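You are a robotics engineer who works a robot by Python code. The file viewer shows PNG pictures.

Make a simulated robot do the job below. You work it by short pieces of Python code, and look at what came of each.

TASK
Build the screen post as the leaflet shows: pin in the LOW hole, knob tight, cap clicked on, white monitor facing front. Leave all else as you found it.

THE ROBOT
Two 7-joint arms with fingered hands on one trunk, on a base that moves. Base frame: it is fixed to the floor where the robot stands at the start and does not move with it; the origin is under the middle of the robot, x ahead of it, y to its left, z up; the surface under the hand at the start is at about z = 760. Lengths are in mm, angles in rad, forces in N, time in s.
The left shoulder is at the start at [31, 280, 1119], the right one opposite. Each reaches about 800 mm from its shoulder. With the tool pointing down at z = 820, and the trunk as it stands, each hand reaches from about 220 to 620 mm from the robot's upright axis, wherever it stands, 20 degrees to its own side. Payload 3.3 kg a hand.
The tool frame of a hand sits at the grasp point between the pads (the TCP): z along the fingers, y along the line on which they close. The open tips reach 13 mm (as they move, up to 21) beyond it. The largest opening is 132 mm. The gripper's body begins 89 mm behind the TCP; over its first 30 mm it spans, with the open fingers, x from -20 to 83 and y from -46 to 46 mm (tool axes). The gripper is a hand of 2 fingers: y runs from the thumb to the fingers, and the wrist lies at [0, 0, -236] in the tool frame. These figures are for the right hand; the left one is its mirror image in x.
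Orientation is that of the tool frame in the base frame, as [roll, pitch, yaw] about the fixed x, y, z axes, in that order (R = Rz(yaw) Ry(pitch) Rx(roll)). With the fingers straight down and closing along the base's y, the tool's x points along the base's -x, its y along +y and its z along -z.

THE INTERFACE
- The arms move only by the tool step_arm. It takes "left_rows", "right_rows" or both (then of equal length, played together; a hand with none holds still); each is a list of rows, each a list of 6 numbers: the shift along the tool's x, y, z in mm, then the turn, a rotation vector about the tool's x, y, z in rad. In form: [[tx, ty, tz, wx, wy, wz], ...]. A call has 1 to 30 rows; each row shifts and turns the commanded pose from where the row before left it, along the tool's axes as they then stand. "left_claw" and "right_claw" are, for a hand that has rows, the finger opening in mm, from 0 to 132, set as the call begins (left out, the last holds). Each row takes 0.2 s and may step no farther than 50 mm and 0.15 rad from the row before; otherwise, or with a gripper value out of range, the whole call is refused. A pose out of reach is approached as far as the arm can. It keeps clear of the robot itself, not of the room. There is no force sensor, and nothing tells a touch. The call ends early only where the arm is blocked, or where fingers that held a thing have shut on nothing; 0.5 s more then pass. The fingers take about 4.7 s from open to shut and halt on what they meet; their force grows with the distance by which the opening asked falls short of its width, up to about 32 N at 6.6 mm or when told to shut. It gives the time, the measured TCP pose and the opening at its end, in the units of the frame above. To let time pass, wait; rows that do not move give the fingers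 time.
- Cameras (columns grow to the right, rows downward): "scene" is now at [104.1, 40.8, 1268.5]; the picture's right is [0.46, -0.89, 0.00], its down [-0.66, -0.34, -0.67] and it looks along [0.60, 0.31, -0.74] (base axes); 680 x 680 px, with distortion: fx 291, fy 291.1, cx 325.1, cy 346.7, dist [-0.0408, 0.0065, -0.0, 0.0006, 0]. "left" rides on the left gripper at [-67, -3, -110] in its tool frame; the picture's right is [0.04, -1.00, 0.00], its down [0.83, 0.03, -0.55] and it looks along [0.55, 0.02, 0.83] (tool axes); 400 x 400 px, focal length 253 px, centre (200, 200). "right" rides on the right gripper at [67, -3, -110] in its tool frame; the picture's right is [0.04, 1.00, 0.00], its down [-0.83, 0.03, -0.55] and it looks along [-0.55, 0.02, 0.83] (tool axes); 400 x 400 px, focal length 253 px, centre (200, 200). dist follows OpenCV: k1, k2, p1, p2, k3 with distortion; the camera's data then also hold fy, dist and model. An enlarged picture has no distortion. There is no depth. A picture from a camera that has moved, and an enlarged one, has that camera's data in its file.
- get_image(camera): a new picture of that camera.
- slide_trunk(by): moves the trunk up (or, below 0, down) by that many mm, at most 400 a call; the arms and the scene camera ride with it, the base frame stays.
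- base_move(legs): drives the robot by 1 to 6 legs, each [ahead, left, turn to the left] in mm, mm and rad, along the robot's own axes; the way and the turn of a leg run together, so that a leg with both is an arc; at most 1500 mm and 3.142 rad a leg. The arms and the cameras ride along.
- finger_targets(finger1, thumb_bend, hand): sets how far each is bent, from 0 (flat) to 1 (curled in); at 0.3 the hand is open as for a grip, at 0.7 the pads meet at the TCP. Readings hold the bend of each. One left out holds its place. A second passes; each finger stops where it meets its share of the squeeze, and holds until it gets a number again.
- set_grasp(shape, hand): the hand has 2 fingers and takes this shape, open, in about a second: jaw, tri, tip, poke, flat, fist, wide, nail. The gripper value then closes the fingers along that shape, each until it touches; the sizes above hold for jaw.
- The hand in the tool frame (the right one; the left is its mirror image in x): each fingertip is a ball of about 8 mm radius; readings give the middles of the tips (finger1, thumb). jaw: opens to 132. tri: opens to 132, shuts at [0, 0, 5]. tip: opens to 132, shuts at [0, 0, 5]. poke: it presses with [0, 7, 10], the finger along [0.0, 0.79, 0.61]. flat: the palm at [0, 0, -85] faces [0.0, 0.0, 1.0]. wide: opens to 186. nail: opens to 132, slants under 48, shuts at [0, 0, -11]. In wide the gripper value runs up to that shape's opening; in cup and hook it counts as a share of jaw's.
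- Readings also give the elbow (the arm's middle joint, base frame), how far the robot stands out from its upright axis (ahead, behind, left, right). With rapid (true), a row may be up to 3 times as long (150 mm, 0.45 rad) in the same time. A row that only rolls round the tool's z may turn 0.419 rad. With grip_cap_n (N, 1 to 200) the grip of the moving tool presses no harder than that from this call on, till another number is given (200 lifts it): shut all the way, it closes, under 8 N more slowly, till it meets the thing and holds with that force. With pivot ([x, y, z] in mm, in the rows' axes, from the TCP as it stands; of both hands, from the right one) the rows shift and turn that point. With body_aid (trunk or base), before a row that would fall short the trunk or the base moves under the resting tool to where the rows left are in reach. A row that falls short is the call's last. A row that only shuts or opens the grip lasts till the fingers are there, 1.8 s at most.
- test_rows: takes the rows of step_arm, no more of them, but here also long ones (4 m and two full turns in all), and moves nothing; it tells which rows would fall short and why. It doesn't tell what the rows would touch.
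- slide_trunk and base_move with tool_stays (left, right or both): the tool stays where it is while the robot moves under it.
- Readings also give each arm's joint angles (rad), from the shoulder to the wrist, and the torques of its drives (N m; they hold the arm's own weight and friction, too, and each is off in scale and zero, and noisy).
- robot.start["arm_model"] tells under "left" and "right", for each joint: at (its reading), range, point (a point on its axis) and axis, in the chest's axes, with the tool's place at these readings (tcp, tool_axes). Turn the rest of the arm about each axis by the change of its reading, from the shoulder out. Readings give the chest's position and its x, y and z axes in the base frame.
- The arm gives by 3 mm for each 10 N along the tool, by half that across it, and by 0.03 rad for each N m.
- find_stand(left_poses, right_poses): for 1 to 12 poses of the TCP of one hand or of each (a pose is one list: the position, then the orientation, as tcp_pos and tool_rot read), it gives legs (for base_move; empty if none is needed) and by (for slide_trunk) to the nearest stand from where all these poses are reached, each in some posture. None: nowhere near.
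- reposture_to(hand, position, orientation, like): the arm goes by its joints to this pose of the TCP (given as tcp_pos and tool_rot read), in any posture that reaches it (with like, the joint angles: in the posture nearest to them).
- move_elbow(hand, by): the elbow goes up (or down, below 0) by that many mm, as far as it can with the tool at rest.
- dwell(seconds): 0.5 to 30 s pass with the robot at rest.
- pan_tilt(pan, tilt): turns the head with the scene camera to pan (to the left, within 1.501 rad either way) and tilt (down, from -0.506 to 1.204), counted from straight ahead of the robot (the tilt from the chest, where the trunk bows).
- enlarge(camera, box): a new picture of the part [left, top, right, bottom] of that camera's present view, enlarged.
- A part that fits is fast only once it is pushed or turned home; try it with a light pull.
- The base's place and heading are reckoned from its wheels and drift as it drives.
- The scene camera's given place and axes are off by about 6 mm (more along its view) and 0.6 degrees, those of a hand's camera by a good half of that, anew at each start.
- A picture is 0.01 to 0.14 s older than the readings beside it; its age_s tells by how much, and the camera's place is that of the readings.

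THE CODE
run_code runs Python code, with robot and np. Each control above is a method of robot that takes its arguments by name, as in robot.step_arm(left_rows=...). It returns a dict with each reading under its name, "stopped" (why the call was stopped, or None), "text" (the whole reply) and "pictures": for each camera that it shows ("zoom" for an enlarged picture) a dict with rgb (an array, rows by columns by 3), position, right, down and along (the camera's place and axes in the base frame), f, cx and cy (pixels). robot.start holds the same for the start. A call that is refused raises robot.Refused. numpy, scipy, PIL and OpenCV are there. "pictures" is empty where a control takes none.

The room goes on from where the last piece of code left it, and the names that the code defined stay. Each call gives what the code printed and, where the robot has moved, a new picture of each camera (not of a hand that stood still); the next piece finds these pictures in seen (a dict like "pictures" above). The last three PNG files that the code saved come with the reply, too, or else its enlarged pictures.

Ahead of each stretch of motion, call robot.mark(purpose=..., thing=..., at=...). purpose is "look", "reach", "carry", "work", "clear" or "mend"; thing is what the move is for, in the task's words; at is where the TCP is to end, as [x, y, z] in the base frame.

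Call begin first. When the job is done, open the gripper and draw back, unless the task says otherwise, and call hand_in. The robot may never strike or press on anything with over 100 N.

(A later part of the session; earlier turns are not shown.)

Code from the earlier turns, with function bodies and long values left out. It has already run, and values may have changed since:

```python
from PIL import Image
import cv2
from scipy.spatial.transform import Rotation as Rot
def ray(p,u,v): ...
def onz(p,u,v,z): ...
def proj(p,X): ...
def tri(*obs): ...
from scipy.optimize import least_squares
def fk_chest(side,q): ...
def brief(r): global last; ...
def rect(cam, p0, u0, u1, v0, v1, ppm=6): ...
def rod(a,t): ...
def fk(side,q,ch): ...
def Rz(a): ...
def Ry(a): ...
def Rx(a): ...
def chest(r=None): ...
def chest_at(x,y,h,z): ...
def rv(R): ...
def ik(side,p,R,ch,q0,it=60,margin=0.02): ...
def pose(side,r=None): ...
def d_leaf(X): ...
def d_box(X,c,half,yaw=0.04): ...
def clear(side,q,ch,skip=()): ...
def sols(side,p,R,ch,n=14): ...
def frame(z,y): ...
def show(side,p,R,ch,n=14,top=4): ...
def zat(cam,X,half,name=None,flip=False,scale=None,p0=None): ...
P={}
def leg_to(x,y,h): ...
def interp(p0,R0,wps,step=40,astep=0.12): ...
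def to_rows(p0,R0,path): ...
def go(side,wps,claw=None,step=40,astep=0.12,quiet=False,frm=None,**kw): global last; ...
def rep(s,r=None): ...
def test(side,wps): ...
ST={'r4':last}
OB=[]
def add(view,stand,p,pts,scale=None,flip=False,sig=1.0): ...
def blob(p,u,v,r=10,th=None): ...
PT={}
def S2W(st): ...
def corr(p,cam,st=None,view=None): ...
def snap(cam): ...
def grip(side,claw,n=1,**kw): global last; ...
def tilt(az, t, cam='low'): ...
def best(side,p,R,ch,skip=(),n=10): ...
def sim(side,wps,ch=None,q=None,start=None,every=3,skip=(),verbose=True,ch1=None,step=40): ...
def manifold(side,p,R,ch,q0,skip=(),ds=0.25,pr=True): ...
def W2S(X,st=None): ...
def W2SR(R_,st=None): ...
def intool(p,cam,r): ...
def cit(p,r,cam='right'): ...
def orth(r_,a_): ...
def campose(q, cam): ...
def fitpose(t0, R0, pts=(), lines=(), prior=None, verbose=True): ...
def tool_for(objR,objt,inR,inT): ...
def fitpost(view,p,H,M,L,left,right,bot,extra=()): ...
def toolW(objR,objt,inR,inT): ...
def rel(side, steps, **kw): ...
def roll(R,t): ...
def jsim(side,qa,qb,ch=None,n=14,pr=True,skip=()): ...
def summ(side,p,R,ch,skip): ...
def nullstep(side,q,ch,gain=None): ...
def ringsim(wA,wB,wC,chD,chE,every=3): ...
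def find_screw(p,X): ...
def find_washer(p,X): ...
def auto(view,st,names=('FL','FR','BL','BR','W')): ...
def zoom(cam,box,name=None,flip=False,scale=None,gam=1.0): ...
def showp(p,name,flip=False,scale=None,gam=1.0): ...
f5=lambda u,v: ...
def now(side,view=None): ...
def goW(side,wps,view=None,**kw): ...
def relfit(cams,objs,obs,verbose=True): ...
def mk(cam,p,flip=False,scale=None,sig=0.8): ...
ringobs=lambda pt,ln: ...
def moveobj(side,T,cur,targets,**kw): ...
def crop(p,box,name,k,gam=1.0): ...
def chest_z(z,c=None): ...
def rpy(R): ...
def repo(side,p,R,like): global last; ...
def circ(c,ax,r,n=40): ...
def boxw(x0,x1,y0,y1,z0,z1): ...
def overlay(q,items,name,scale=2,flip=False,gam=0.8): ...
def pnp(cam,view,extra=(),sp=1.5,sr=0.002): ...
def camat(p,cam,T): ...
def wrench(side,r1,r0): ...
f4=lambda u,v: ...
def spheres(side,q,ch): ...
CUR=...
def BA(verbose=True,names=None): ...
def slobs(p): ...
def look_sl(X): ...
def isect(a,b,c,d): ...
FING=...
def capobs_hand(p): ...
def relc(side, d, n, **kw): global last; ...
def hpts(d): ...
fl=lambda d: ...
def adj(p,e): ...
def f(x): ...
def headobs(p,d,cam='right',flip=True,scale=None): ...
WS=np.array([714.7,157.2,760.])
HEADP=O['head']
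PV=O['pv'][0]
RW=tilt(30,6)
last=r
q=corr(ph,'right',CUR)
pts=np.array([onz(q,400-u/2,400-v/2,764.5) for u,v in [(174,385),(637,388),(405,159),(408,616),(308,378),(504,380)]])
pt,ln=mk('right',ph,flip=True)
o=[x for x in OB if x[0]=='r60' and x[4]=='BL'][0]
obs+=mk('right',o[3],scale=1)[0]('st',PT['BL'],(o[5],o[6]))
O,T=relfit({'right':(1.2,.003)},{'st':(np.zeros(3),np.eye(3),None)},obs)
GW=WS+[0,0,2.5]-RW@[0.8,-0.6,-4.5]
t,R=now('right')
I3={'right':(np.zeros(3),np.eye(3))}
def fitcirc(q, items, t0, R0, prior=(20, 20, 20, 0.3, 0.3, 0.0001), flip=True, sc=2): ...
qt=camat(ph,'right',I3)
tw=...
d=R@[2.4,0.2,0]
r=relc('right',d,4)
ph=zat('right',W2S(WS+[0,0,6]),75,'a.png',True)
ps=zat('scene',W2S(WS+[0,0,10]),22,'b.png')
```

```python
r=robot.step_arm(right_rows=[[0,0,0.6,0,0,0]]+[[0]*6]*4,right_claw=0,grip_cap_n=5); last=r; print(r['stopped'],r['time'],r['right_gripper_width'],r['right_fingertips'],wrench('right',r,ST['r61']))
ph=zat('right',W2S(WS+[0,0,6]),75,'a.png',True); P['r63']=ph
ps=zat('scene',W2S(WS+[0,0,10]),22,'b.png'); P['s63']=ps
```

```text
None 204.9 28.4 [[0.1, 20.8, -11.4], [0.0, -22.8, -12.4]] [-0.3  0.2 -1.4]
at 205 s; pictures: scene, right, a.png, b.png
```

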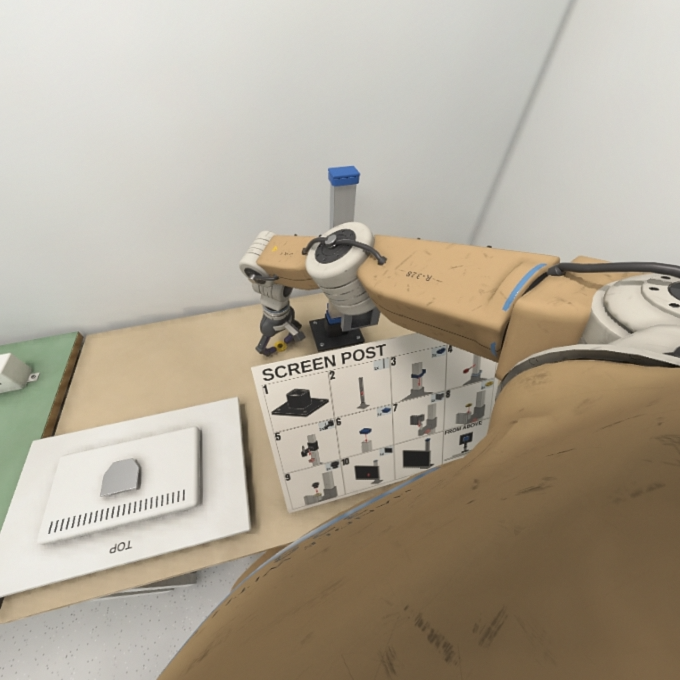

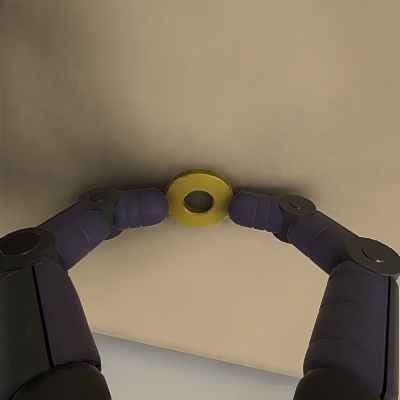

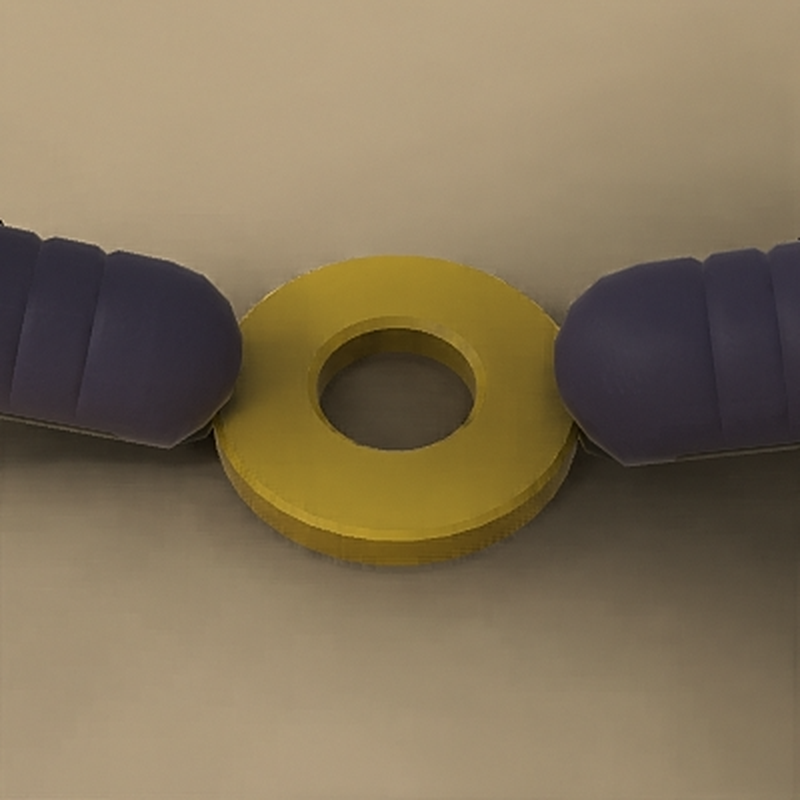

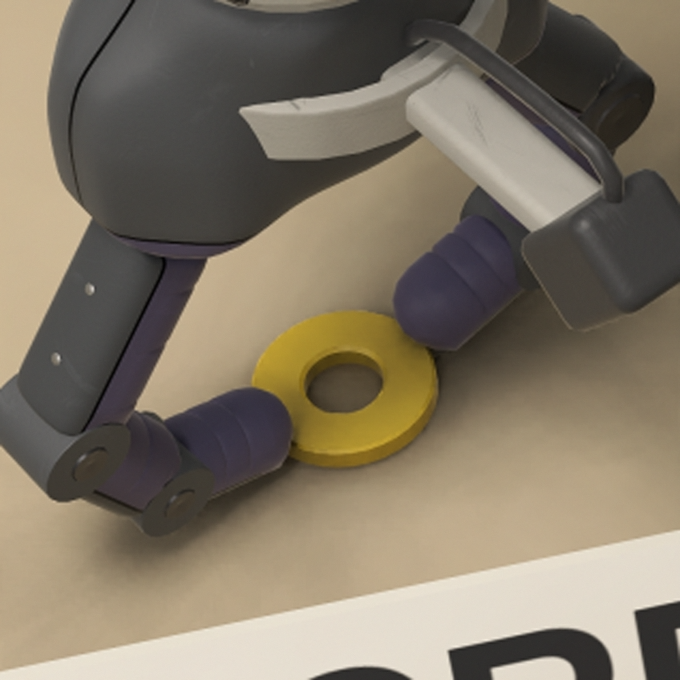

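```python
robot.mark(purpose='carry',thing='washer',at=W2S(PV+[0,0,-16]).round().tolist())
r=relc('right',[0,0,16],3)
t,R=now('right'); print(t)
ph=zat('right',W2S(t+[0,0,8]),75,'a.png',True); P['r64']=ph
RW2=tilt(12,6)
q1,ok,w=sim('right',[(WS+[-2,0,130],RW)],skip=('table',),every=5)
FING[0]=30
sim('right',[(WS+[-10,-5,245],RW),(np.array([650,80,1012.]),tilt(20,6)),(PV+[0,25,10],RW2),(PV+[0,0,5],RW2),(PV+[0,0,-15],RW2)],ch=chest_z(1325),q=q1,skip=('slider',),every=1)
```

```text
stop None [711.9, 157.6, 773.4] w 28.4 [[-0.1, 21.1, -10.9], [0.0, -22.2, -12.4]]
[712.107 154.863 773.584]
0 [711. 156. 814.] True [ 1.44  0.25 -1.8   0.72 -1.19  0.05  0.44] elb [ 543.    4. 1172.] (57, 'head', 'cam')
2 [713. 157. 890.] True [ 1.59  0.3  -1.75  0.85 -1.35  0.07  0.5 ] elb [ 551.   -7. 1218.] (58, 'head', 'cam')
worst (57, 'head', 'cam') n 3
0 [ 705.  152. 1005.] True [ 1.61  0.34 -1.75  0.94 -1.36  0.07  0.56] elb [ 551.  -20. 1330.] (80, 'post', 'fing')
1 [ 686.  128. 1007.] True [ 1.61  0.47 -1.71  1.2  -1.39  0.    0.73] elb [ 557.  -59. 1331.] (56, 'post', 'fing')
2 [ 668.  104. 1010.] True [ 1.63  0.58 -1.72  1.42 -1.4  -0.02  0.89] elb [ 558.  -91. 1335.] (41, 'head', 'fing')
3 [ 650.   80. 1012.] True [ 1.66  0.68 -1.75  1.6  -1.39 -0.03  1.03] elb [ 556. -119. 1340.] (14, 'head', 'fing')
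4 [ 641.   51. 1010.] True [ 1.69  0.77 -1.8   1.72 -1.37 -0.04  1.13] elb [ 551. -146. 1345.] (-11, 'head', 'fing')
5 [ 633.   23. 1007.] True [ 1.72  0.86 -1.85  1.82 -1.35 -0.05  1.2 ] elb [ 544. -172. 1348.] (-18, 'head', 'fing')
6 [ 633.   -2. 1002.] True [ 1.75  0.94 -1.9   1.85 -1.31 -0.05  1.16] elb [ 536. -193. 1349.] (-23, 'head', 'fing')
7 [633.  -2. 982.] True [ 1.72  0.93 -1.95  1.83 -1.25 -0.08  1.14] elb [ 538. -190. 1342.] (-26, 'head', 'fing')
worst (-26, 'head', 'fing') n 8
at 207 s; pictures: scene, right, a.png
```

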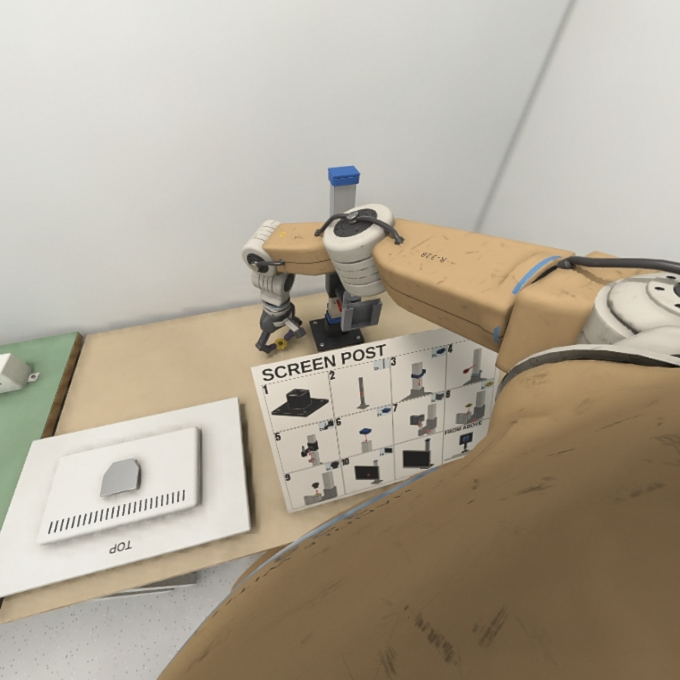

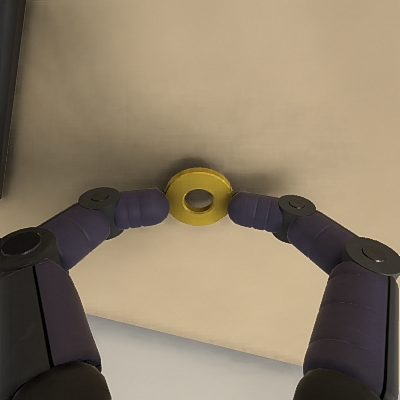

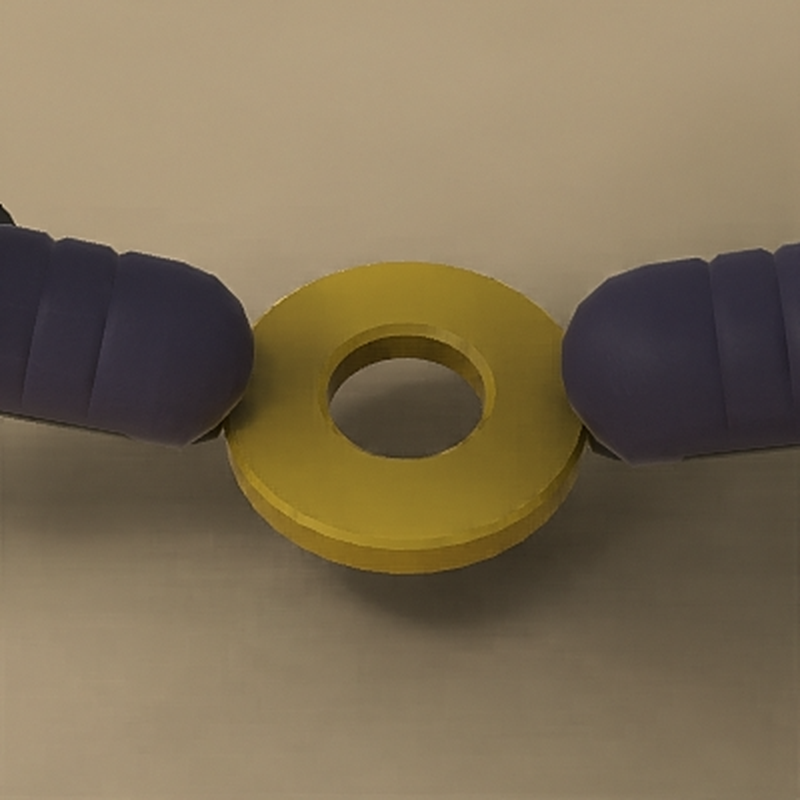

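```python
r=goW('right',[(WS+[-4,-3,85],RW,15)])
r=robot.slide_trunk(by=160); last=r; print(r['stopped'],r['chest position'],r['right_gripper_width'],r['right_joint angles'],r['right_tcp_pos'])
if r['right_gripper_width']>25 and r['right_tcp_pos'][2]>990:
    r=goW('right',[(np.array([650,80,1014.]),tilt(20,6),25),(PV+[0,20,10],RW2,20),(PV+[0.5,0,5],RW2,8)])
t,R=now('right')
ph=zat('right',W2S(t+[0,0,0]),75,'a.png',True); P['r65']=ph
ps=zat('scene',W2S(PV),24,'b.png'); P['s65']=ps
```

```text
right t 208.6 [709.9 155.7 843.1] err [-0.8  1.5 -1.9] [-0.001 -0.     0.008] w 28.4 elb [548.5, -5.6, 1189.9] 
   q [1.503, 0.298, -1.758, 0.833, -1.26, 0.03, 0.482] tq [15.84, -0.69, 4.04, -1.11, 0.1, 0.01, -0.14] chest z 1221.8 (56, 'head', 'cam')
None [124.0, 162.9, 1380.1] 28.4 [1.405, 0.271, -1.491, 0.682, -1.365, -0.162, 0.311] [711.1, 158.1, 1003.3]
right t 214.2 [ 632.8   -3.2 1005. ] err [-0.3 -0.8  2.8] [ 0.002  0.002 -0.002] w 27.3 elb [534.8, -193.3, 1368.1] 
   q [1.541, 0.939, -1.819, 1.78, -1.253, -0.166, 1.079] tq [11.22, -0.78, 5.87, -0.04, 0.02, -0.04, -0.09] chest z 1378.0 (-19, 'head', 'fing')
at 214 s; pictures: scene, right, left, a.png, b.png
```

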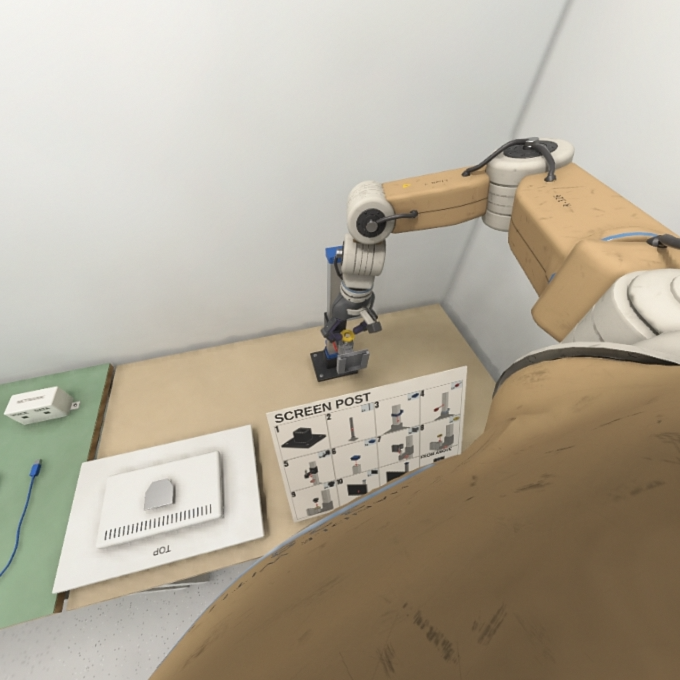

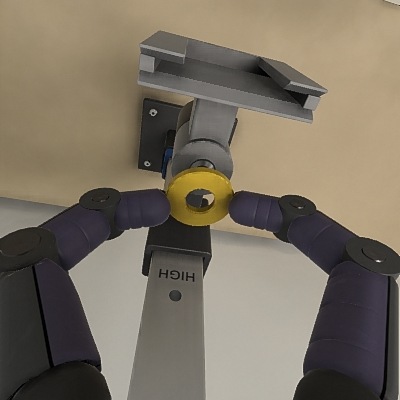

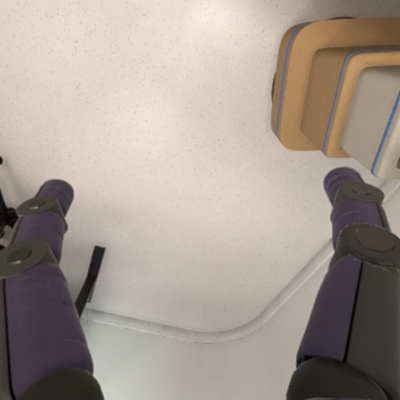

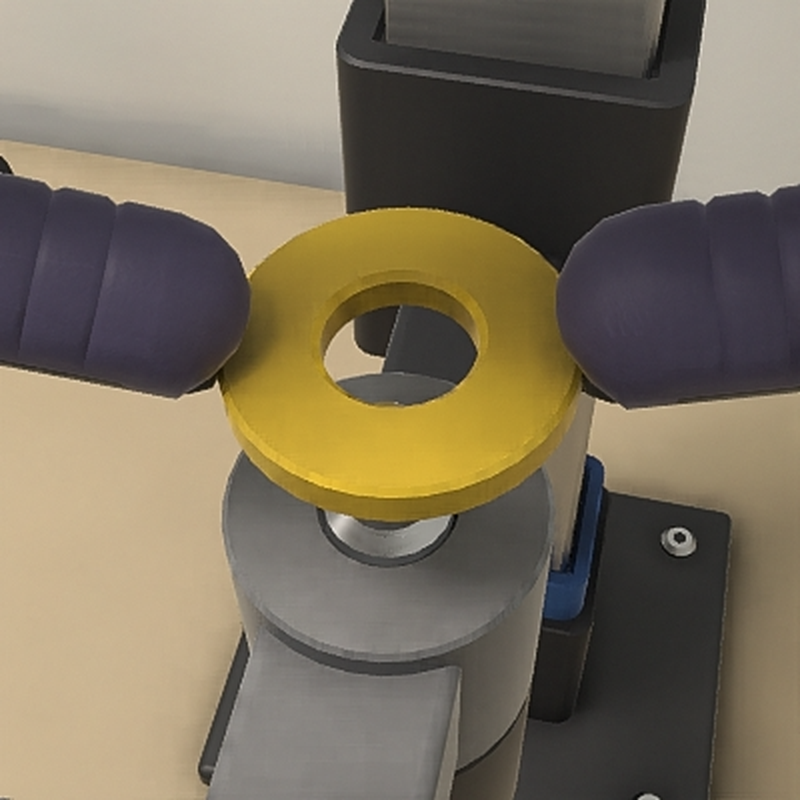

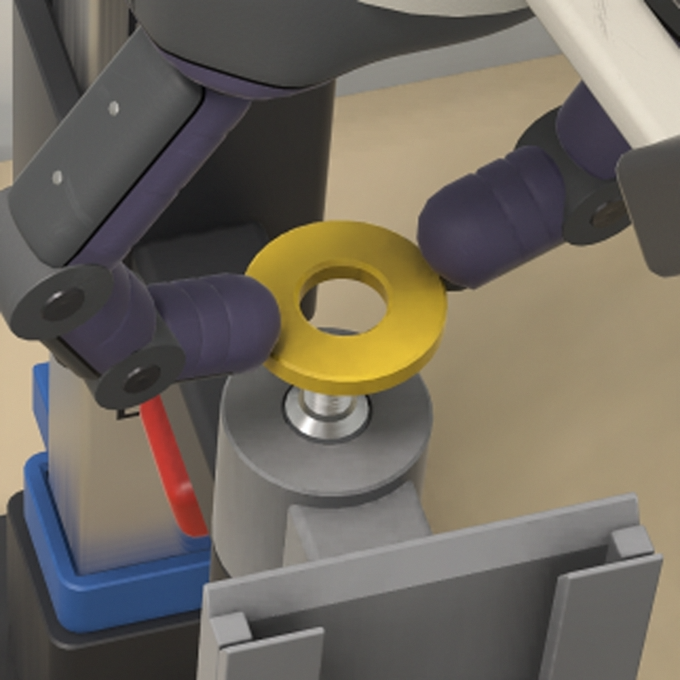

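```python
qh=corr(ph,'right',CUR); qs=corr(ps,'scene',CUR); HUBT=HEADP[0]+HEADP[1]@[0,0,36]
pr=(20,20,20,.01,.01,1e-4)
a,_=fitcirc(qh,[(-0.5,17,[(405,207),(400,496),(219,360),(584,365),(270,452),(537,452)])],t+[0,0,7],np.eye(3),prior=pr)
b,_=fitcirc(qh,[(-0.5,16,[(221,515),(555,520),(388,662),(400,372),(270,618),(505,622)])],HUBT,HEADP[1],prior=pr)
print(a,b,a-b, a-t)
pt,ln=mk('right',ph,flip=True); obs=pt('w',[0,0,-0.8],(400,343))+pt('h',[0,0,-0.3],(387,508))
pt,ln=mk('scene',ps); obs+=pt('w',[0,0,-0.8],(343.5,300))+pt('h',[0,0,-0.3],(326,408.5))
O,T=relfit({'right':(1.2,.003),'scene':(1.2,.003)},{'w':(t+[0,0,7],np.eye(3),[3,3,1,1e-4,1e-4,1e-4]),'h':(HUBT,np.eye(3),[1,1,.5,1e-4,1e-4,1e-4])},obs); print(O['w'][0]-O['h'][0])
```

```text
res [ 0.7  0.  -0.3 -1.5 -0.   1.2]
res [ 0.3 -1.1  0.3  0.3 -1.1  1.1]
[ 632.53    -3.835 1011.35 ] [622.841  -4.851 998.053] [ 9.689  1.017 13.297] [-0.237 -0.611  6.332]
big res [] rms 0.44
 cam right [ 0.106 -0.064 -0.771 -0.    -0.001 -0.   ]
 cam scene [-0.108 -0.128  0.169 -0.     0.001 -0.   ]
 obj w [ 631.67   -3.93 1011.51] rot [-0.  0. -0.] sd [0.878 0.732 0.626 0.    0.    0.   ]
 obj h [631.39  -2.5  983.28] rot [ 0. -0.  0.] sd [0.787 0.738 0.472 0.    0.    0.   ]
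[ 0.278 -1.432 28.222]
at 214 s; pictures: none, as the robot has not moved
```

```python
ST['r65']=last
r=moveobj('right',T,O['w'],[(O['h'][0]+[0.2,0,22],np.eye(3),4),(O['h'][0]+[0.3,0,5.6],np.eye(3),4)])
print(wrench('right',r,ST['r65']))
t,R=now('right')
ph=zat('right',W2S(t+[0,0,0]),75,'a.png',True); P['r66']=ph
ps=zat('scene',W2S(PV),24,'b.png'); P['s66']=ps
```

```text
right t 216.1 [633.5  -2.  982.7] move err [ 0.7 -0.2  0.3] [ 0.002 -0.001 -0.001] w 27.3 elb [535.9, -184.3, 1355.4] 
   q [1.484, 0.922, -1.831, 1.735, -1.196, -0.195, 1.045] tq [10.58, 0.79, 5.64, 0.05, 0.08, -0.13, -0.12] (-29, 'head', 'fing')
[ 0.6  0.  -1.8]
at 216 s; pictures: scene, right, a.png, b.png
```

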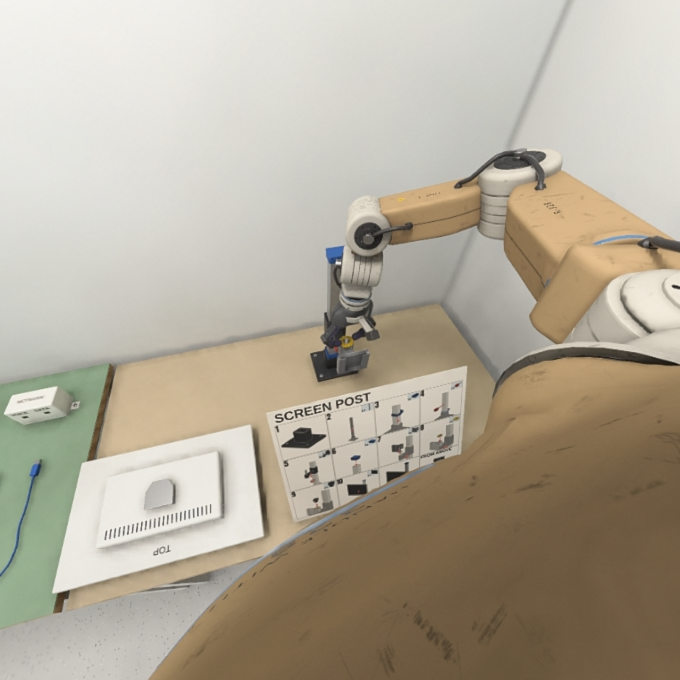

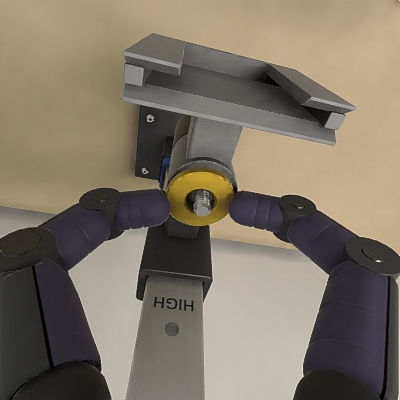

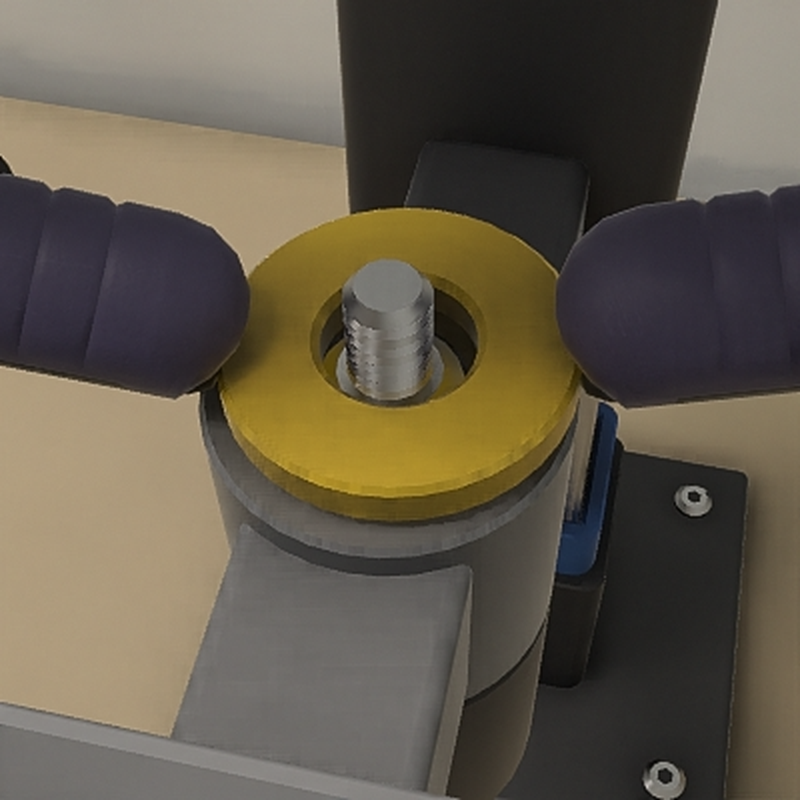

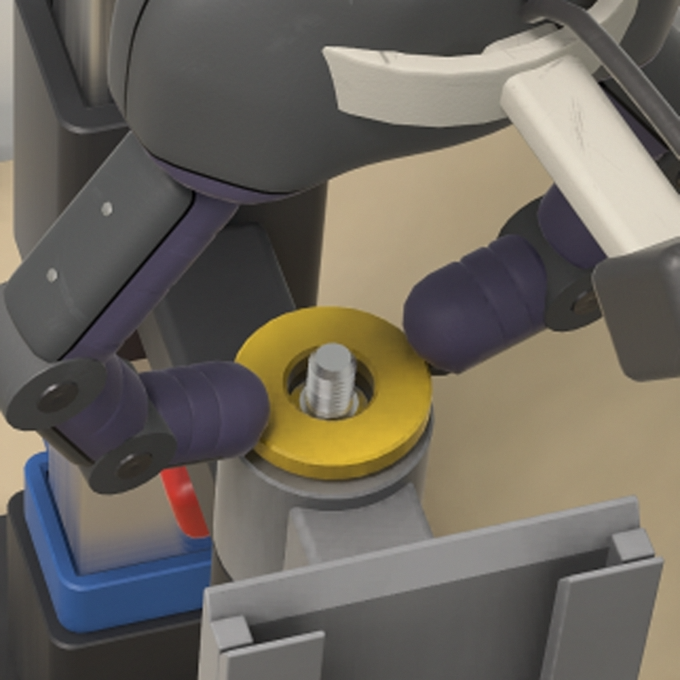

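```python
showp(P['r2_knob'],'a.png',False,2,0.6)
pr0=snap('right'); qt=camat(pr0,'right',I3)
for nm,uv,x in [('L dist',(230,408),8.5),('R dist',(545,408),9.5),('L mid',(120,313),10),('R mid',(697,322),12)]:
    o,d=qt['position'],ray(qt,400-uv[0]/2,400-uv[1]/2); d=d[1] if isinstance(d,tuple) else d; print(nm,(o+d*(x-o[0])/d[0]).round(1))
for nm,uvs,x in [('L dist',[(195,402),(266,412)],8.5),('R dist',[(507,408),(586,406)],9.5),('L mid',[(66,293),(173,330)],10),('R mid',[(635,335),(760,303)],12)]:
    for uv in uvs:
        o,d=qt['position'],ray(qt,400-uv[0]/2,400-uv[1]/2); d=d[1] if isinstance(d,tuple) else d; print(nm,(o+d*(x-o[0])/d[0]).round(1))
KN=np.array([377,-300,785.])
for k,p in P.items():
    try:
        if (KN-p['position'])@p['along']>0:
            u,v=proj(p,KN); W=p['rgb'].shape[0]
            if 0<u<W and 0<v<W: print(k,round(u),round(v),round(p['f']/((KN-p['position'])@p['along']),2))
    except Exception as e: pass
zoom('scene',[285,470,345,530],'b.png')
showp(P['r2_leaf'],'c.png',False,2)
```

```text
L dist [  8.5  38.1 -12.7]
R dist [  9.5 -32.  -17.8]
L mid [ 10.   47.6 -45.2]
R mid [ 12.  -48.9 -48.4]
L dist [  8.5  45.5 -14.9]
L dist [  8.5  30.2 -11.4]
R dist [  9.5 -23.9 -17.4]
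R dist [  9.5 -40.3 -19.1]
L mid [ 10.   54.6 -49.8]
L mid [ 10.   39.9 -41.1]
R mid [ 12.  -40.4 -44.9]
R mid [ 12.  -56.3 -52.9]
r2_knob 194 109 2.26
r30_sl 137 361 1.89
r37 250 348 1.51
r38 247 265 1.46
r39a 266 295 2.04
r39 250 156 1.63
at 216 s; pictures: a.png, b.png, c.png
```

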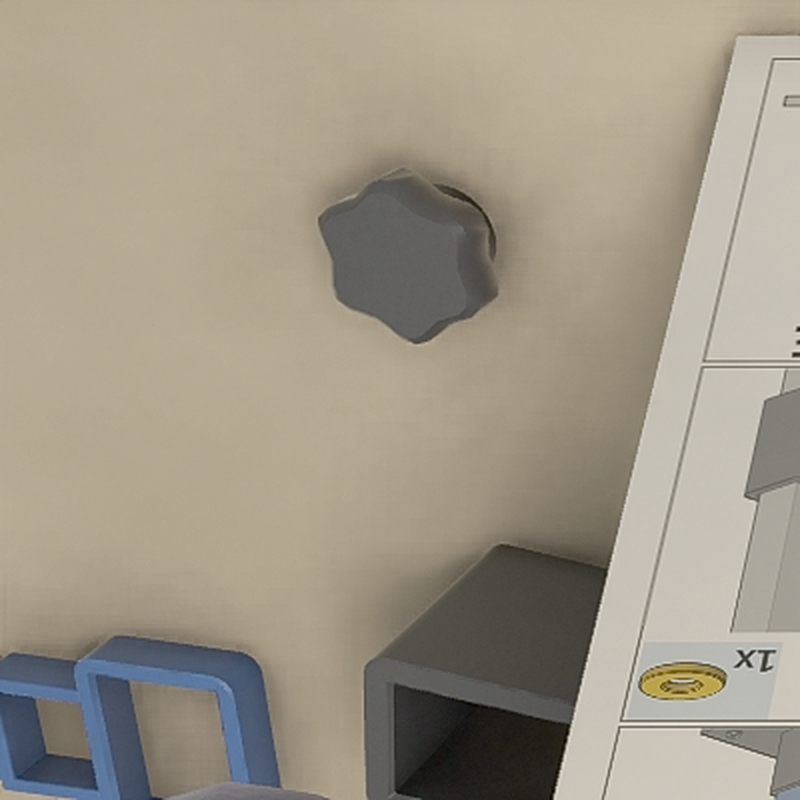

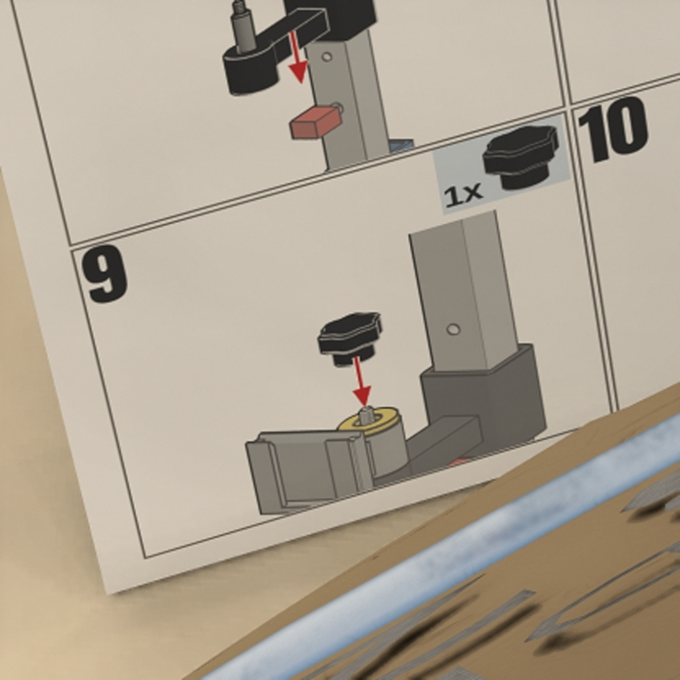

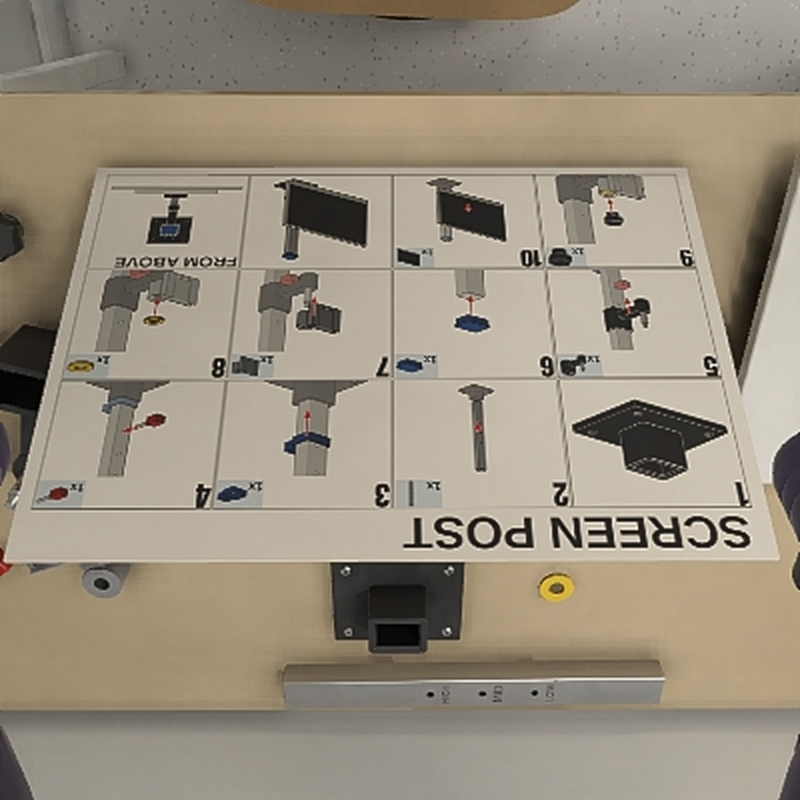

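```python
ims=[]; KB={}
for k in ['r30_sl','r39a','r38','r39']:
    p=P[k]; u,v=proj(p,KN); u=int(min(max(u,70),330)); v=int(min(max(v,70),330)); KB[k]=(u-70,v-70)
    im=p['rgb'][v-70:v+70,u-70:u+70]; im=(255*(im/255.)**0.55).astype(np.uint8); ims.append(cv2.resize(im,None,fx=4,fy=4,interpolation=cv2.INTER_CUBIC)); print(k,KB[k],p['position'])
Image.fromarray(np.vstack([np.hstack(ims[:2]),np.hstack(ims[2:])])).save('a.png')
```

```text
r30_sl (66, 260) [ 760.4 -319.  1105.9]
r39a (196, 225) [ 623.  -319.8  861.8]
r38 (176, 194) [ 621.8 -320.3  863.5]
r39 (180, 86) [ 637.6 -325.9  952.4]
at 216 s; pictures: a.png
```

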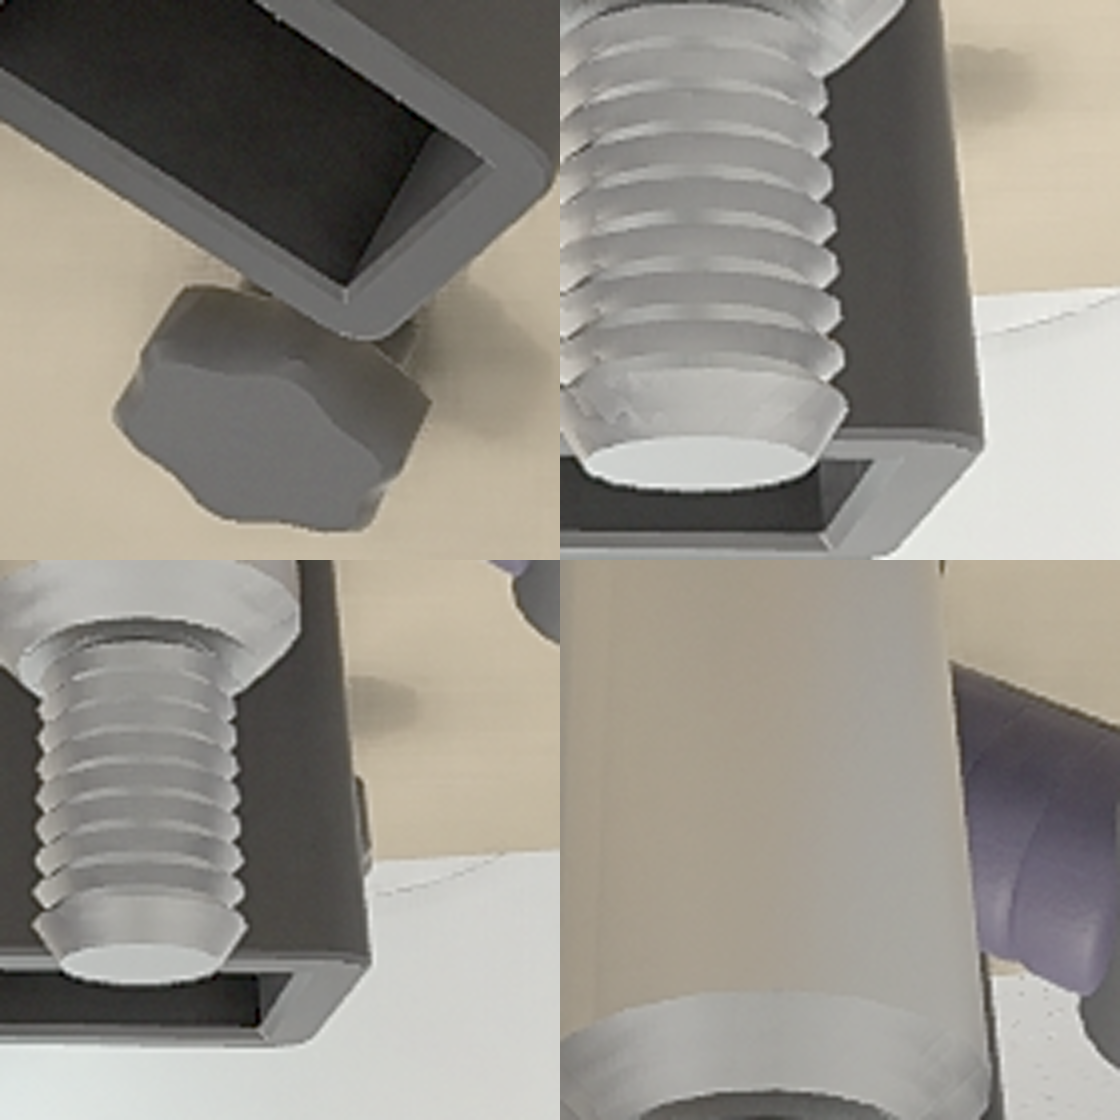

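```python
qa=corr(P['r2_knob'],'right',0,'r2'); qb=corr(P['r30_sl'],'right',3,'r30')
X=tri((qa,396/2,264/2),(qb,66+247/4,260+445/4)); print(X); KN=X[0]
for u,v in [(383,194),(455,228),(467,298),(412,338),(337,298),(322,225)]:
    d=onz(qa,u/2,v/2,KN[2])-KN; print(np.hypot(*d[:2]).round(1),(np.degrees(np.arctan2(d[1],d[0]))%60).round(1))
FING[0]=52
for az in (60,90,120):
    RK=tilt(az,0); print('az',az)
    q1,ok,w=sim('right',[(PV+[0,0,35],tilt(12,4)),(np.array([610,-150,1040.]),tilt(25,2)),(np.array([520,-310,1000.]),tilt(az*0.7,0)),(KN+[15,-15,110],RK),(KN,RK)],skip=('table','head','slider'),every=3)
```

```text
(array([ 375.529, -298.624,  788.315]), [0.5, 0.5])
15.2 57.5
16.7 59.6
15.1 2.1
16.3 55.6
17.4 56.2
16.6 0.3
az 60
0 [ 632.   -4. 1008.] True [ 1.54  0.92 -1.81  1.75 -1.27 -0.14  1.07] elb [ 538. -190. 1365.] (57, 'post', 'hand')
3 [ 621.  -76. 1036.] True [ 1.7   1.15 -1.9   1.86 -1.32 -0.05  0.84] elb [ 507. -249. 1387.] (80, 'post', 'hand')
6 [ 592. -182. 1032.] True [ 1.81  1.48 -2.01  1.89 -1.35 -0.05  0.37] elb [ 441. -319. 1378.] (81, 'leaf', 'fing')
9 [ 538. -278. 1008.] True [ 1.79  1.8  -2.    1.86 -1.36 -0.11 -0.16] elb [ 360. -361. 1357.] (24, 'leaf', 'fing')
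12 [ 468. -311.  959.] True [ 1.66  2.   -2.13  1.92 -1.13 -0.19 -0.51] elb [ 301. -375. 1354.] (52, 'leaf', 'fing')
15 [ 391. -314.  898.] True [ 1.66  2.12 -2.48  1.94 -0.79 -0.32 -0.87] elb [ 259. -376. 1343.] (72, 'leaf', 'fing')
18 [ 376. -299.  788.] False [ 2.35  2.56 -2.56  1.49 -1.06 -0.57 -1.48] elb [ 206. -307. 1197.] (53, 'leaf', 'fing')
worst (24, 'leaf', 'fing') n 19
az 90
0 [ 632.   -4. 1008.] True [ 1.54  0.92 -1.81  1.75 -1.27 -0.14  1.07] elb [ 538. -190. 1365.] (57, 'post', 'hand')
3 [ 621.  -76. 1036.] True [ 1.7   1.15 -1.9   1.86 -1.32 -0.05  0.84] elb [ 507. -249. 1387.] (80, 'post', 'hand')
6 [ 595. -177. 1033.] True [ 1.81  1.46 -2.01  1.89 -1.35 -0.05  0.33] elb [ 445. -316. 1380.] (82, 'leaf', 'fing')
9 [ 550. -257. 1013.] True [ 1.81  1.74 -2.02  1.88 -1.37 -0.1  -0.28] elb [ 377. -355. 1360.] (23, 'leaf', 'fing')
12 [ 494. -311.  980.] True [ 1.66  1.94 -2.03  1.88 -1.22 -0.14 -0.81] elb [ 318. -372. 1358.] (62, 'leaf', 'fing')
15 [ 416. -313.  919.] True [ 1.63  2.07 -2.35  1.95 -0.89 -0.28 -1.22] elb [ 274. -377. 1351.] (77, 'leaf', 'palm')
18 [ 381. -304.  825.] True [ 2.23  2.53 -2.56  1.67 -1.05 -0.57 -1.86] elb [ 197. -321. 1219.] (60, 'leaf', 'palm')
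19 [ 376. -299.  788.] False [ 2.35  2.56 -2.56  1.49 -1.06 -0.57 -2.  ] elb [ 206. -307. 1197.] (62, 'leaf', 'hand')
worst (23, 'leaf', 'fing') n 20
az 120
0 [ 632.   -4. 1008.] True [ 1.54  0.92 -1.81  1.75 -1.27 -0.14  1.07] elb [ 538. -190. 1365.] (57, 'post', 'hand')
3 [ 621.  -76. 1036.] True [ 1.7   1.15 -1.9   1.86 -1.32 -0.05  0.84] elb [ 507. -249. 1387.] (80, 'post', 'hand')
6 [ 600. -168. 1036.] True [ 1.81  1.43 -2.    1.88 -1.35 -0.04  0.35] elb [ 452. -310. 1382.] (88, 'leaf', 'fing')
9 [ 570. -221. 1022.] True [ 1.84  1.62 -2.04  1.9  -1.36 -0.08 -0.16] elb [ 408. -341. 1368.] (43, 'leaf', 'fing')
12 [ 540. -274. 1009.] True [ 1.77  1.79 -1.99  1.86 -1.36 -0.11 -0.71] elb [ 363. -360. 1359.] (30, 'leaf', 'fing')
15 [ 498. -311.  983.] True [ 1.63  1.93 -2.    1.87 -1.22 -0.13 -1.18] elb [ 323. -372. 1361.] (76, 'leaf', 'fing')
18 [ 434. -312.  932.] True [ 1.58  2.03 -2.26  1.95 -0.93 -0.24 -1.58] elb [ 287. -376. 1358.] (65, 'leaf', 'palm')
21 [ 386. -309.  862.] True [ 1.09  1.67 -2.52  1.87 -0.15 -0.25 -1.68] elb [ 375. -356. 1363.] (50, 'leaf', 'fing')
23 [ 376. -299.  788.] True [ 0.75  1.27 -2.54  1.62  0.2  -0.26 -1.44] elb [ 433. -307. 1288.] (40, 'leaf', 'palm')
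worst (21, 'leaf', 'fing') n 24
at 216 s; pictures: none, as the robot has not moved
```

```python
for az in (58.5,118.5):
    RK=tilt(az,0); print('az',az)
    wps=[(PV+[0,0,35],tilt(12,4)),(np.array([625,-160,1035.]),tilt(25,2)),(np.array([560,-310,985.]),tilt(az*0.7,0)),(np.array([470,-330,930.]),tilt(az*0.9,0)),(KN+[5,-5,70],RK),(KN,RK)]
    test('right',wps)
    sim('right',wps,skip=('table','head','slider'),every=3)
RK=tilt(118.5,0)
for cz in (1380,1320):
    print(cz); manifold('right',KN,RK,chest_z(cz),np.array([0.75,1.27,-2.54,1.62,0.2,-0.26,-1.44]),skip=('table',),ds=0.4)
```

```text
az 58.5
every row is in reach
right fingertips at the last pose, as now bent (base frame): [[360.0, -288.0, 800.0], [396.0, -310.0, 801.0]]
0 [ 632.   -4. 1008.] True [ 1.54  0.92 -1.81  1.75 -1.27 -0.14  1.07] elb [ 538. -190. 1365.] (57, 'post', 'hand')
3 [ 629.  -81. 1034.] True [ 1.69  1.15 -1.91  1.82 -1.3  -0.05  0.8 ] elb [ 507. -249. 1386.] (76, 'post', 'hand')
6 [ 612. -190. 1025.] True [ 1.78  1.44 -2.02  1.77 -1.31 -0.03  0.29] elb [ 450. -312. 1379.] (99, 'leaf', 'fing')
9 [ 573. -280.  995.] True [ 1.76  1.67 -2.07  1.68 -1.26 -0.05 -0.19] elb [ 393. -348. 1363.] (50, 'leaf', 'fing')
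12 [ 500. -323.  948.] True [ 1.67  1.88 -2.19  1.75 -1.06 -0.12 -0.54] elb [ 333. -369. 1355.] (56, 'leaf', 'fing')
15 [ 410. -312.  882.] True [ 1.53  1.9  -2.56  1.87 -0.55 -0.25 -0.69] elb [ 319. -372. 1358.] (59, 'leaf', 'fing')
18 [ 376. -299.  788.] True [ 0.74  1.27 -2.53  1.62  0.2  -0.26 -0.36] elb [ 432. -308. 1288.] (42, 'leaf', 'fing')
worst (42, 'leaf', 'fing') n 19
az 118.5
every row is in reach
right fingertips at the last pose, as now bent (base frame): [[359.0, -309.0, 800.0], [397.0, -288.0, 801.0]]
0 [ 632.   -4. 1008.] True [ 1.54  0.92 -1.81  1.75 -1.27 -0.14  1.07] elb [ 538. -190. 1365.] (57, 'post', 'hand')
3 [ 629.  -81. 1034.] True [ 1.69  1.15 -1.91  1.82 -1.3  -0.05  0.8 ] elb [ 507. -249. 1386.] (76, 'post', 'hand')
6 [ 618. -177. 1029.] True [ 1.79  1.4  -2.01  1.77 -1.31 -0.02  0.27] elb [ 459. -305. 1382.] (103, 'leaf', 'fing')
9 [ 596. -227. 1013.] True [ 1.8   1.54 -2.07  1.75 -1.29 -0.04 -0.23] elb [ 426. -330. 1372.] (66, 'leaf', 'fing')
12 [ 574. -277.  996.] True [ 1.78  1.67 -2.08  1.69 -1.26 -0.05 -0.74] elb [ 395. -347. 1363.] (46, 'leaf', 'fing')
15 [ 538. -315.  971.] True [ 1.72  1.79 -2.12  1.68 -1.17 -0.08 -1.2 ] elb [ 360. -361. 1357.] (81, 'leaf', 'fing')
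18 [ 470. -330.  930.] True [ 1.63  1.94 -2.26  1.79 -0.95 -0.15 -1.59] elb [ 315. -373. 1355.] (79, 'leaf', 'palm')
21 [ 381. -304.  858.] True [ 1.09  1.65 -2.56  1.88 -0.11 -0.27 -1.64] elb [ 380. -354. 1360.] (45, 'leaf', 'fing')
23 [ 376. -299.  788.] True [ 0.74  1.27 -2.53  1.62  0.2  -0.26 -1.41] elb [ 432. -308. 1288.] (40, 'leaf', 'palm')
worst (40, 'leaf', 'palm') n 24
1380
   [ 0.74  1.26 -2.53  1.61  0.21 -0.26 -1.41] [ 433. -306. 1288.] (40, 'leaf', 'palm')
   [ 0.53  1.32 -2.23  1.61  0.12 -0.25 -1.48] [ 417. -319. 1291.] (40, 'leaf', 'palm')
   [ 0.29  1.35 -1.92  1.61  0.05 -0.25 -1.54] [ 404. -327. 1292.] (40, 'leaf', 'palm')
   [ 0.05  1.36 -1.61  1.61 -0.01 -0.25 -1.6 ] [ 392. -334. 1292.] (40, 'leaf', 'palm')
   [-0.2   1.36 -1.31  1.61 -0.06 -0.25 -1.65] [ 380. -339. 1292.] (40, 'leaf', 'palm')
   [-0.44  1.33 -1.    1.61 -0.13 -0.25 -1.7 ] [ 366. -345. 1291.] (40, 'leaf', 'palm')
   [-0.65  1.28 -0.69  1.61 -0.21 -0.26 -1.78] [ 348. -350. 1288.] (40, 'leaf', 'palm')
   [-0.83  1.19 -0.39  1.6  -0.32 -0.28 -1.88] [ 322. -355. 1281.] (40, 'leaf', 'palm')
   [-0.92  1.05 -0.12  1.59 -0.47 -0.32 -2.02] [ 288. -355. 1268.] (40, 'leaf', 'palm')
   [-0.92  0.88  0.12  1.57 -0.65 -0.4  -2.19] [ 249. -345. 1247.] (40, 'leaf', 'palm')
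   [-0.88  0.69  0.34  1.54 -0.82 -0.5  -2.38] [ 216. -325. 1220.] (40, 'leaf', 'palm')
   [-0.79  0.51  0.55  1.52 -0.97 -0.63 -2.57] [ 192. -295. 1190.] (40, 'leaf', 'palm')
   [-0.69  0.35  0.77  1.49 -1.09 -0.78 -2.76] [ 180. -260. 1161.] (40, 'leaf', 'palm')
   [-0.56  0.21  0.99  1.47 -1.17 -0.94 -2.96] [ 181. -221. 1135.] (40, 'leaf', 'palm')
1320
   [ 0.98  1.56 -2.54  1.86 -0.01 -0.29 -1.6 ] [ 397. -345. 1290.] (40, 'leaf', 'palm')
   [ 0.7   1.57 -2.25  1.86 -0.01 -0.29 -1.6 ] [ 396. -345. 1290.] (40, 'leaf', 'palm')
   [ 0.41  1.57 -1.97  1.86 -0.01 -0.29 -1.6 ] [ 396. -345. 1290.] (40, 'leaf', 'palm')
   [ 0.13  1.57 -1.68  1.86 -0.02 -0.29 -1.6 ] [ 396. -345. 1290.] (40, 'leaf', 'palm')
   [-0.15  1.57 -1.4   1.86 -0.02 -0.29 -1.6 ] [ 395. -346. 1290.] (40, 'leaf', 'palm')
   [-0.43  1.57 -1.12  1.86 -0.02 -0.29 -1.6 ] [ 395. -346. 1290.] (40, 'leaf', 'palm')
   [-0.71  1.57 -0.83  1.86 -0.02 -0.29 -1.6 ] [ 395. -346. 1290.] (40, 'leaf', 'palm')
   [-1.    1.56 -0.55  1.86 -0.02 -0.29 -1.61] [ 394. -346. 1290.] (40, 'leaf', 'palm')
at 216 s; pictures: scene
```

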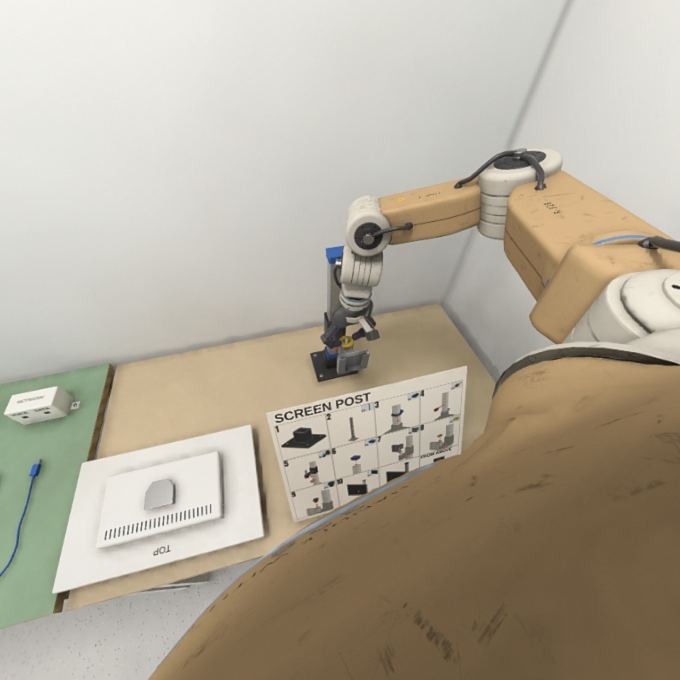

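```python
RK=tilt(58.5,0)
wps=[(PV+[0,0,38],tilt(12,4),20),(np.array([635,-150,1020.]),tilt(25,2)),(np.array([610,-290,925.]),tilt(42,0)),(np.array([520,-330,860.]),tilt(54,0)),(KN+[25,-10,42],RK,30),(KN+[0,0,35],RK,15)]
q,ok,w=sim('right',wps,skip=('table','head','slider'),every=3)
if ok and w[0]>30:
    robot.mark(purpose='clear',thing='washer',at=[633,0,1035])
    r=grip('right',46,grip_cap_n=200)
    ph=zat('right',W2S(PV+[0,0,-12]),75,'c.png',True); P['r67']=ph
    r=robot.set_grasp(shape='jaw',hand='right'); last=r; print(r['right_gripper_width'],r['right_fingertips'])
    robot.mark(purpose='reach',thing='knob',at=W2S(KN).round().tolist())
    r=goW('right',wps,claw=54)
    ph=zat('right',W2S(KN+[0,0,-8]),50,None); showp(ph,'a.png',True,2,0.6); P['r68']=ph
    ps=zat('scene',W2S(PV),24,'b.png'); P['s68']=ps
```

```text
0 [ 632.   -4. 1001.] True [ 1.53  0.92 -1.82  1.75 -1.25 -0.16  1.06] elb [ 538. -191. 1362.] (58, 'post', 'hand')
3 [ 633.  -39. 1031.] True [ 1.66  1.02 -1.88  1.79 -1.3  -0.06  0.95] elb [ 526. -217. 1385.] (56, 'post', 'hand')
6 [ 635. -150. 1020.] True [ 1.72  1.29 -2.    1.71 -1.26 -0.01  0.43] elb [ 482. -282. 1382.] (112, 'leaf', 'cam')
9 [ 620. -234.  963.] True [ 1.61  1.41 -2.11  1.54 -1.05  0.02 -0.02] elb [ 455. -307. 1366.] (84, 'leaf', 'cam')
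12 [ 580. -303.  903.] True [ 1.41  1.46 -2.24  1.42 -0.75  0.09 -0.34] elb [ 438. -320. 1352.] (77, 'leaf', 'palm')
15 [ 496. -326.  854.] True [ 1.17  1.51 -2.36  1.53 -0.38  0.01 -0.46] elb [ 417. -333. 1345.] (67, 'leaf', 'hand')
18 [ 424. -313.  836.] True [ 0.95  1.52 -2.39  1.7  -0.13 -0.16 -0.48] elb [ 408. -338. 1341.] (52, 'leaf', 'fing')
21 [ 376. -299.  823.] True [ 0.73  1.46 -2.36  1.77  0.06 -0.28 -0.5 ] elb [ 410. -334. 1325.] (46, 'leaf', 'fing')
worst (46, 'leaf', 'fing') n 22
stop None w 47.2 [[0.4, 29.8, -11.0], [-0.9, -30.9, -11.8]] [0.61, 0.4]
125.3 [[-0.5, 72.8, 5.1], [-0.2, -73.5, 5.4]]
right t 222.8 [ 376.4 -301.   822.6] err [ 0.8 -2.3 -0.7] [-0.002  0.     0.001] w 53.7 elb [405.1, -333.6, 1325.0] 
   q [0.56, 1.47, -2.169, 1.749, 0.038, -0.265, -0.518] tq [0.12, 10.39, -0.19, 0.36, 0.0, 0.01, -0.09] chest z 1380.5 (45, 'table', 'fing')
at 223 s; pictures: scene, right, c.png, a.png, b.png
```

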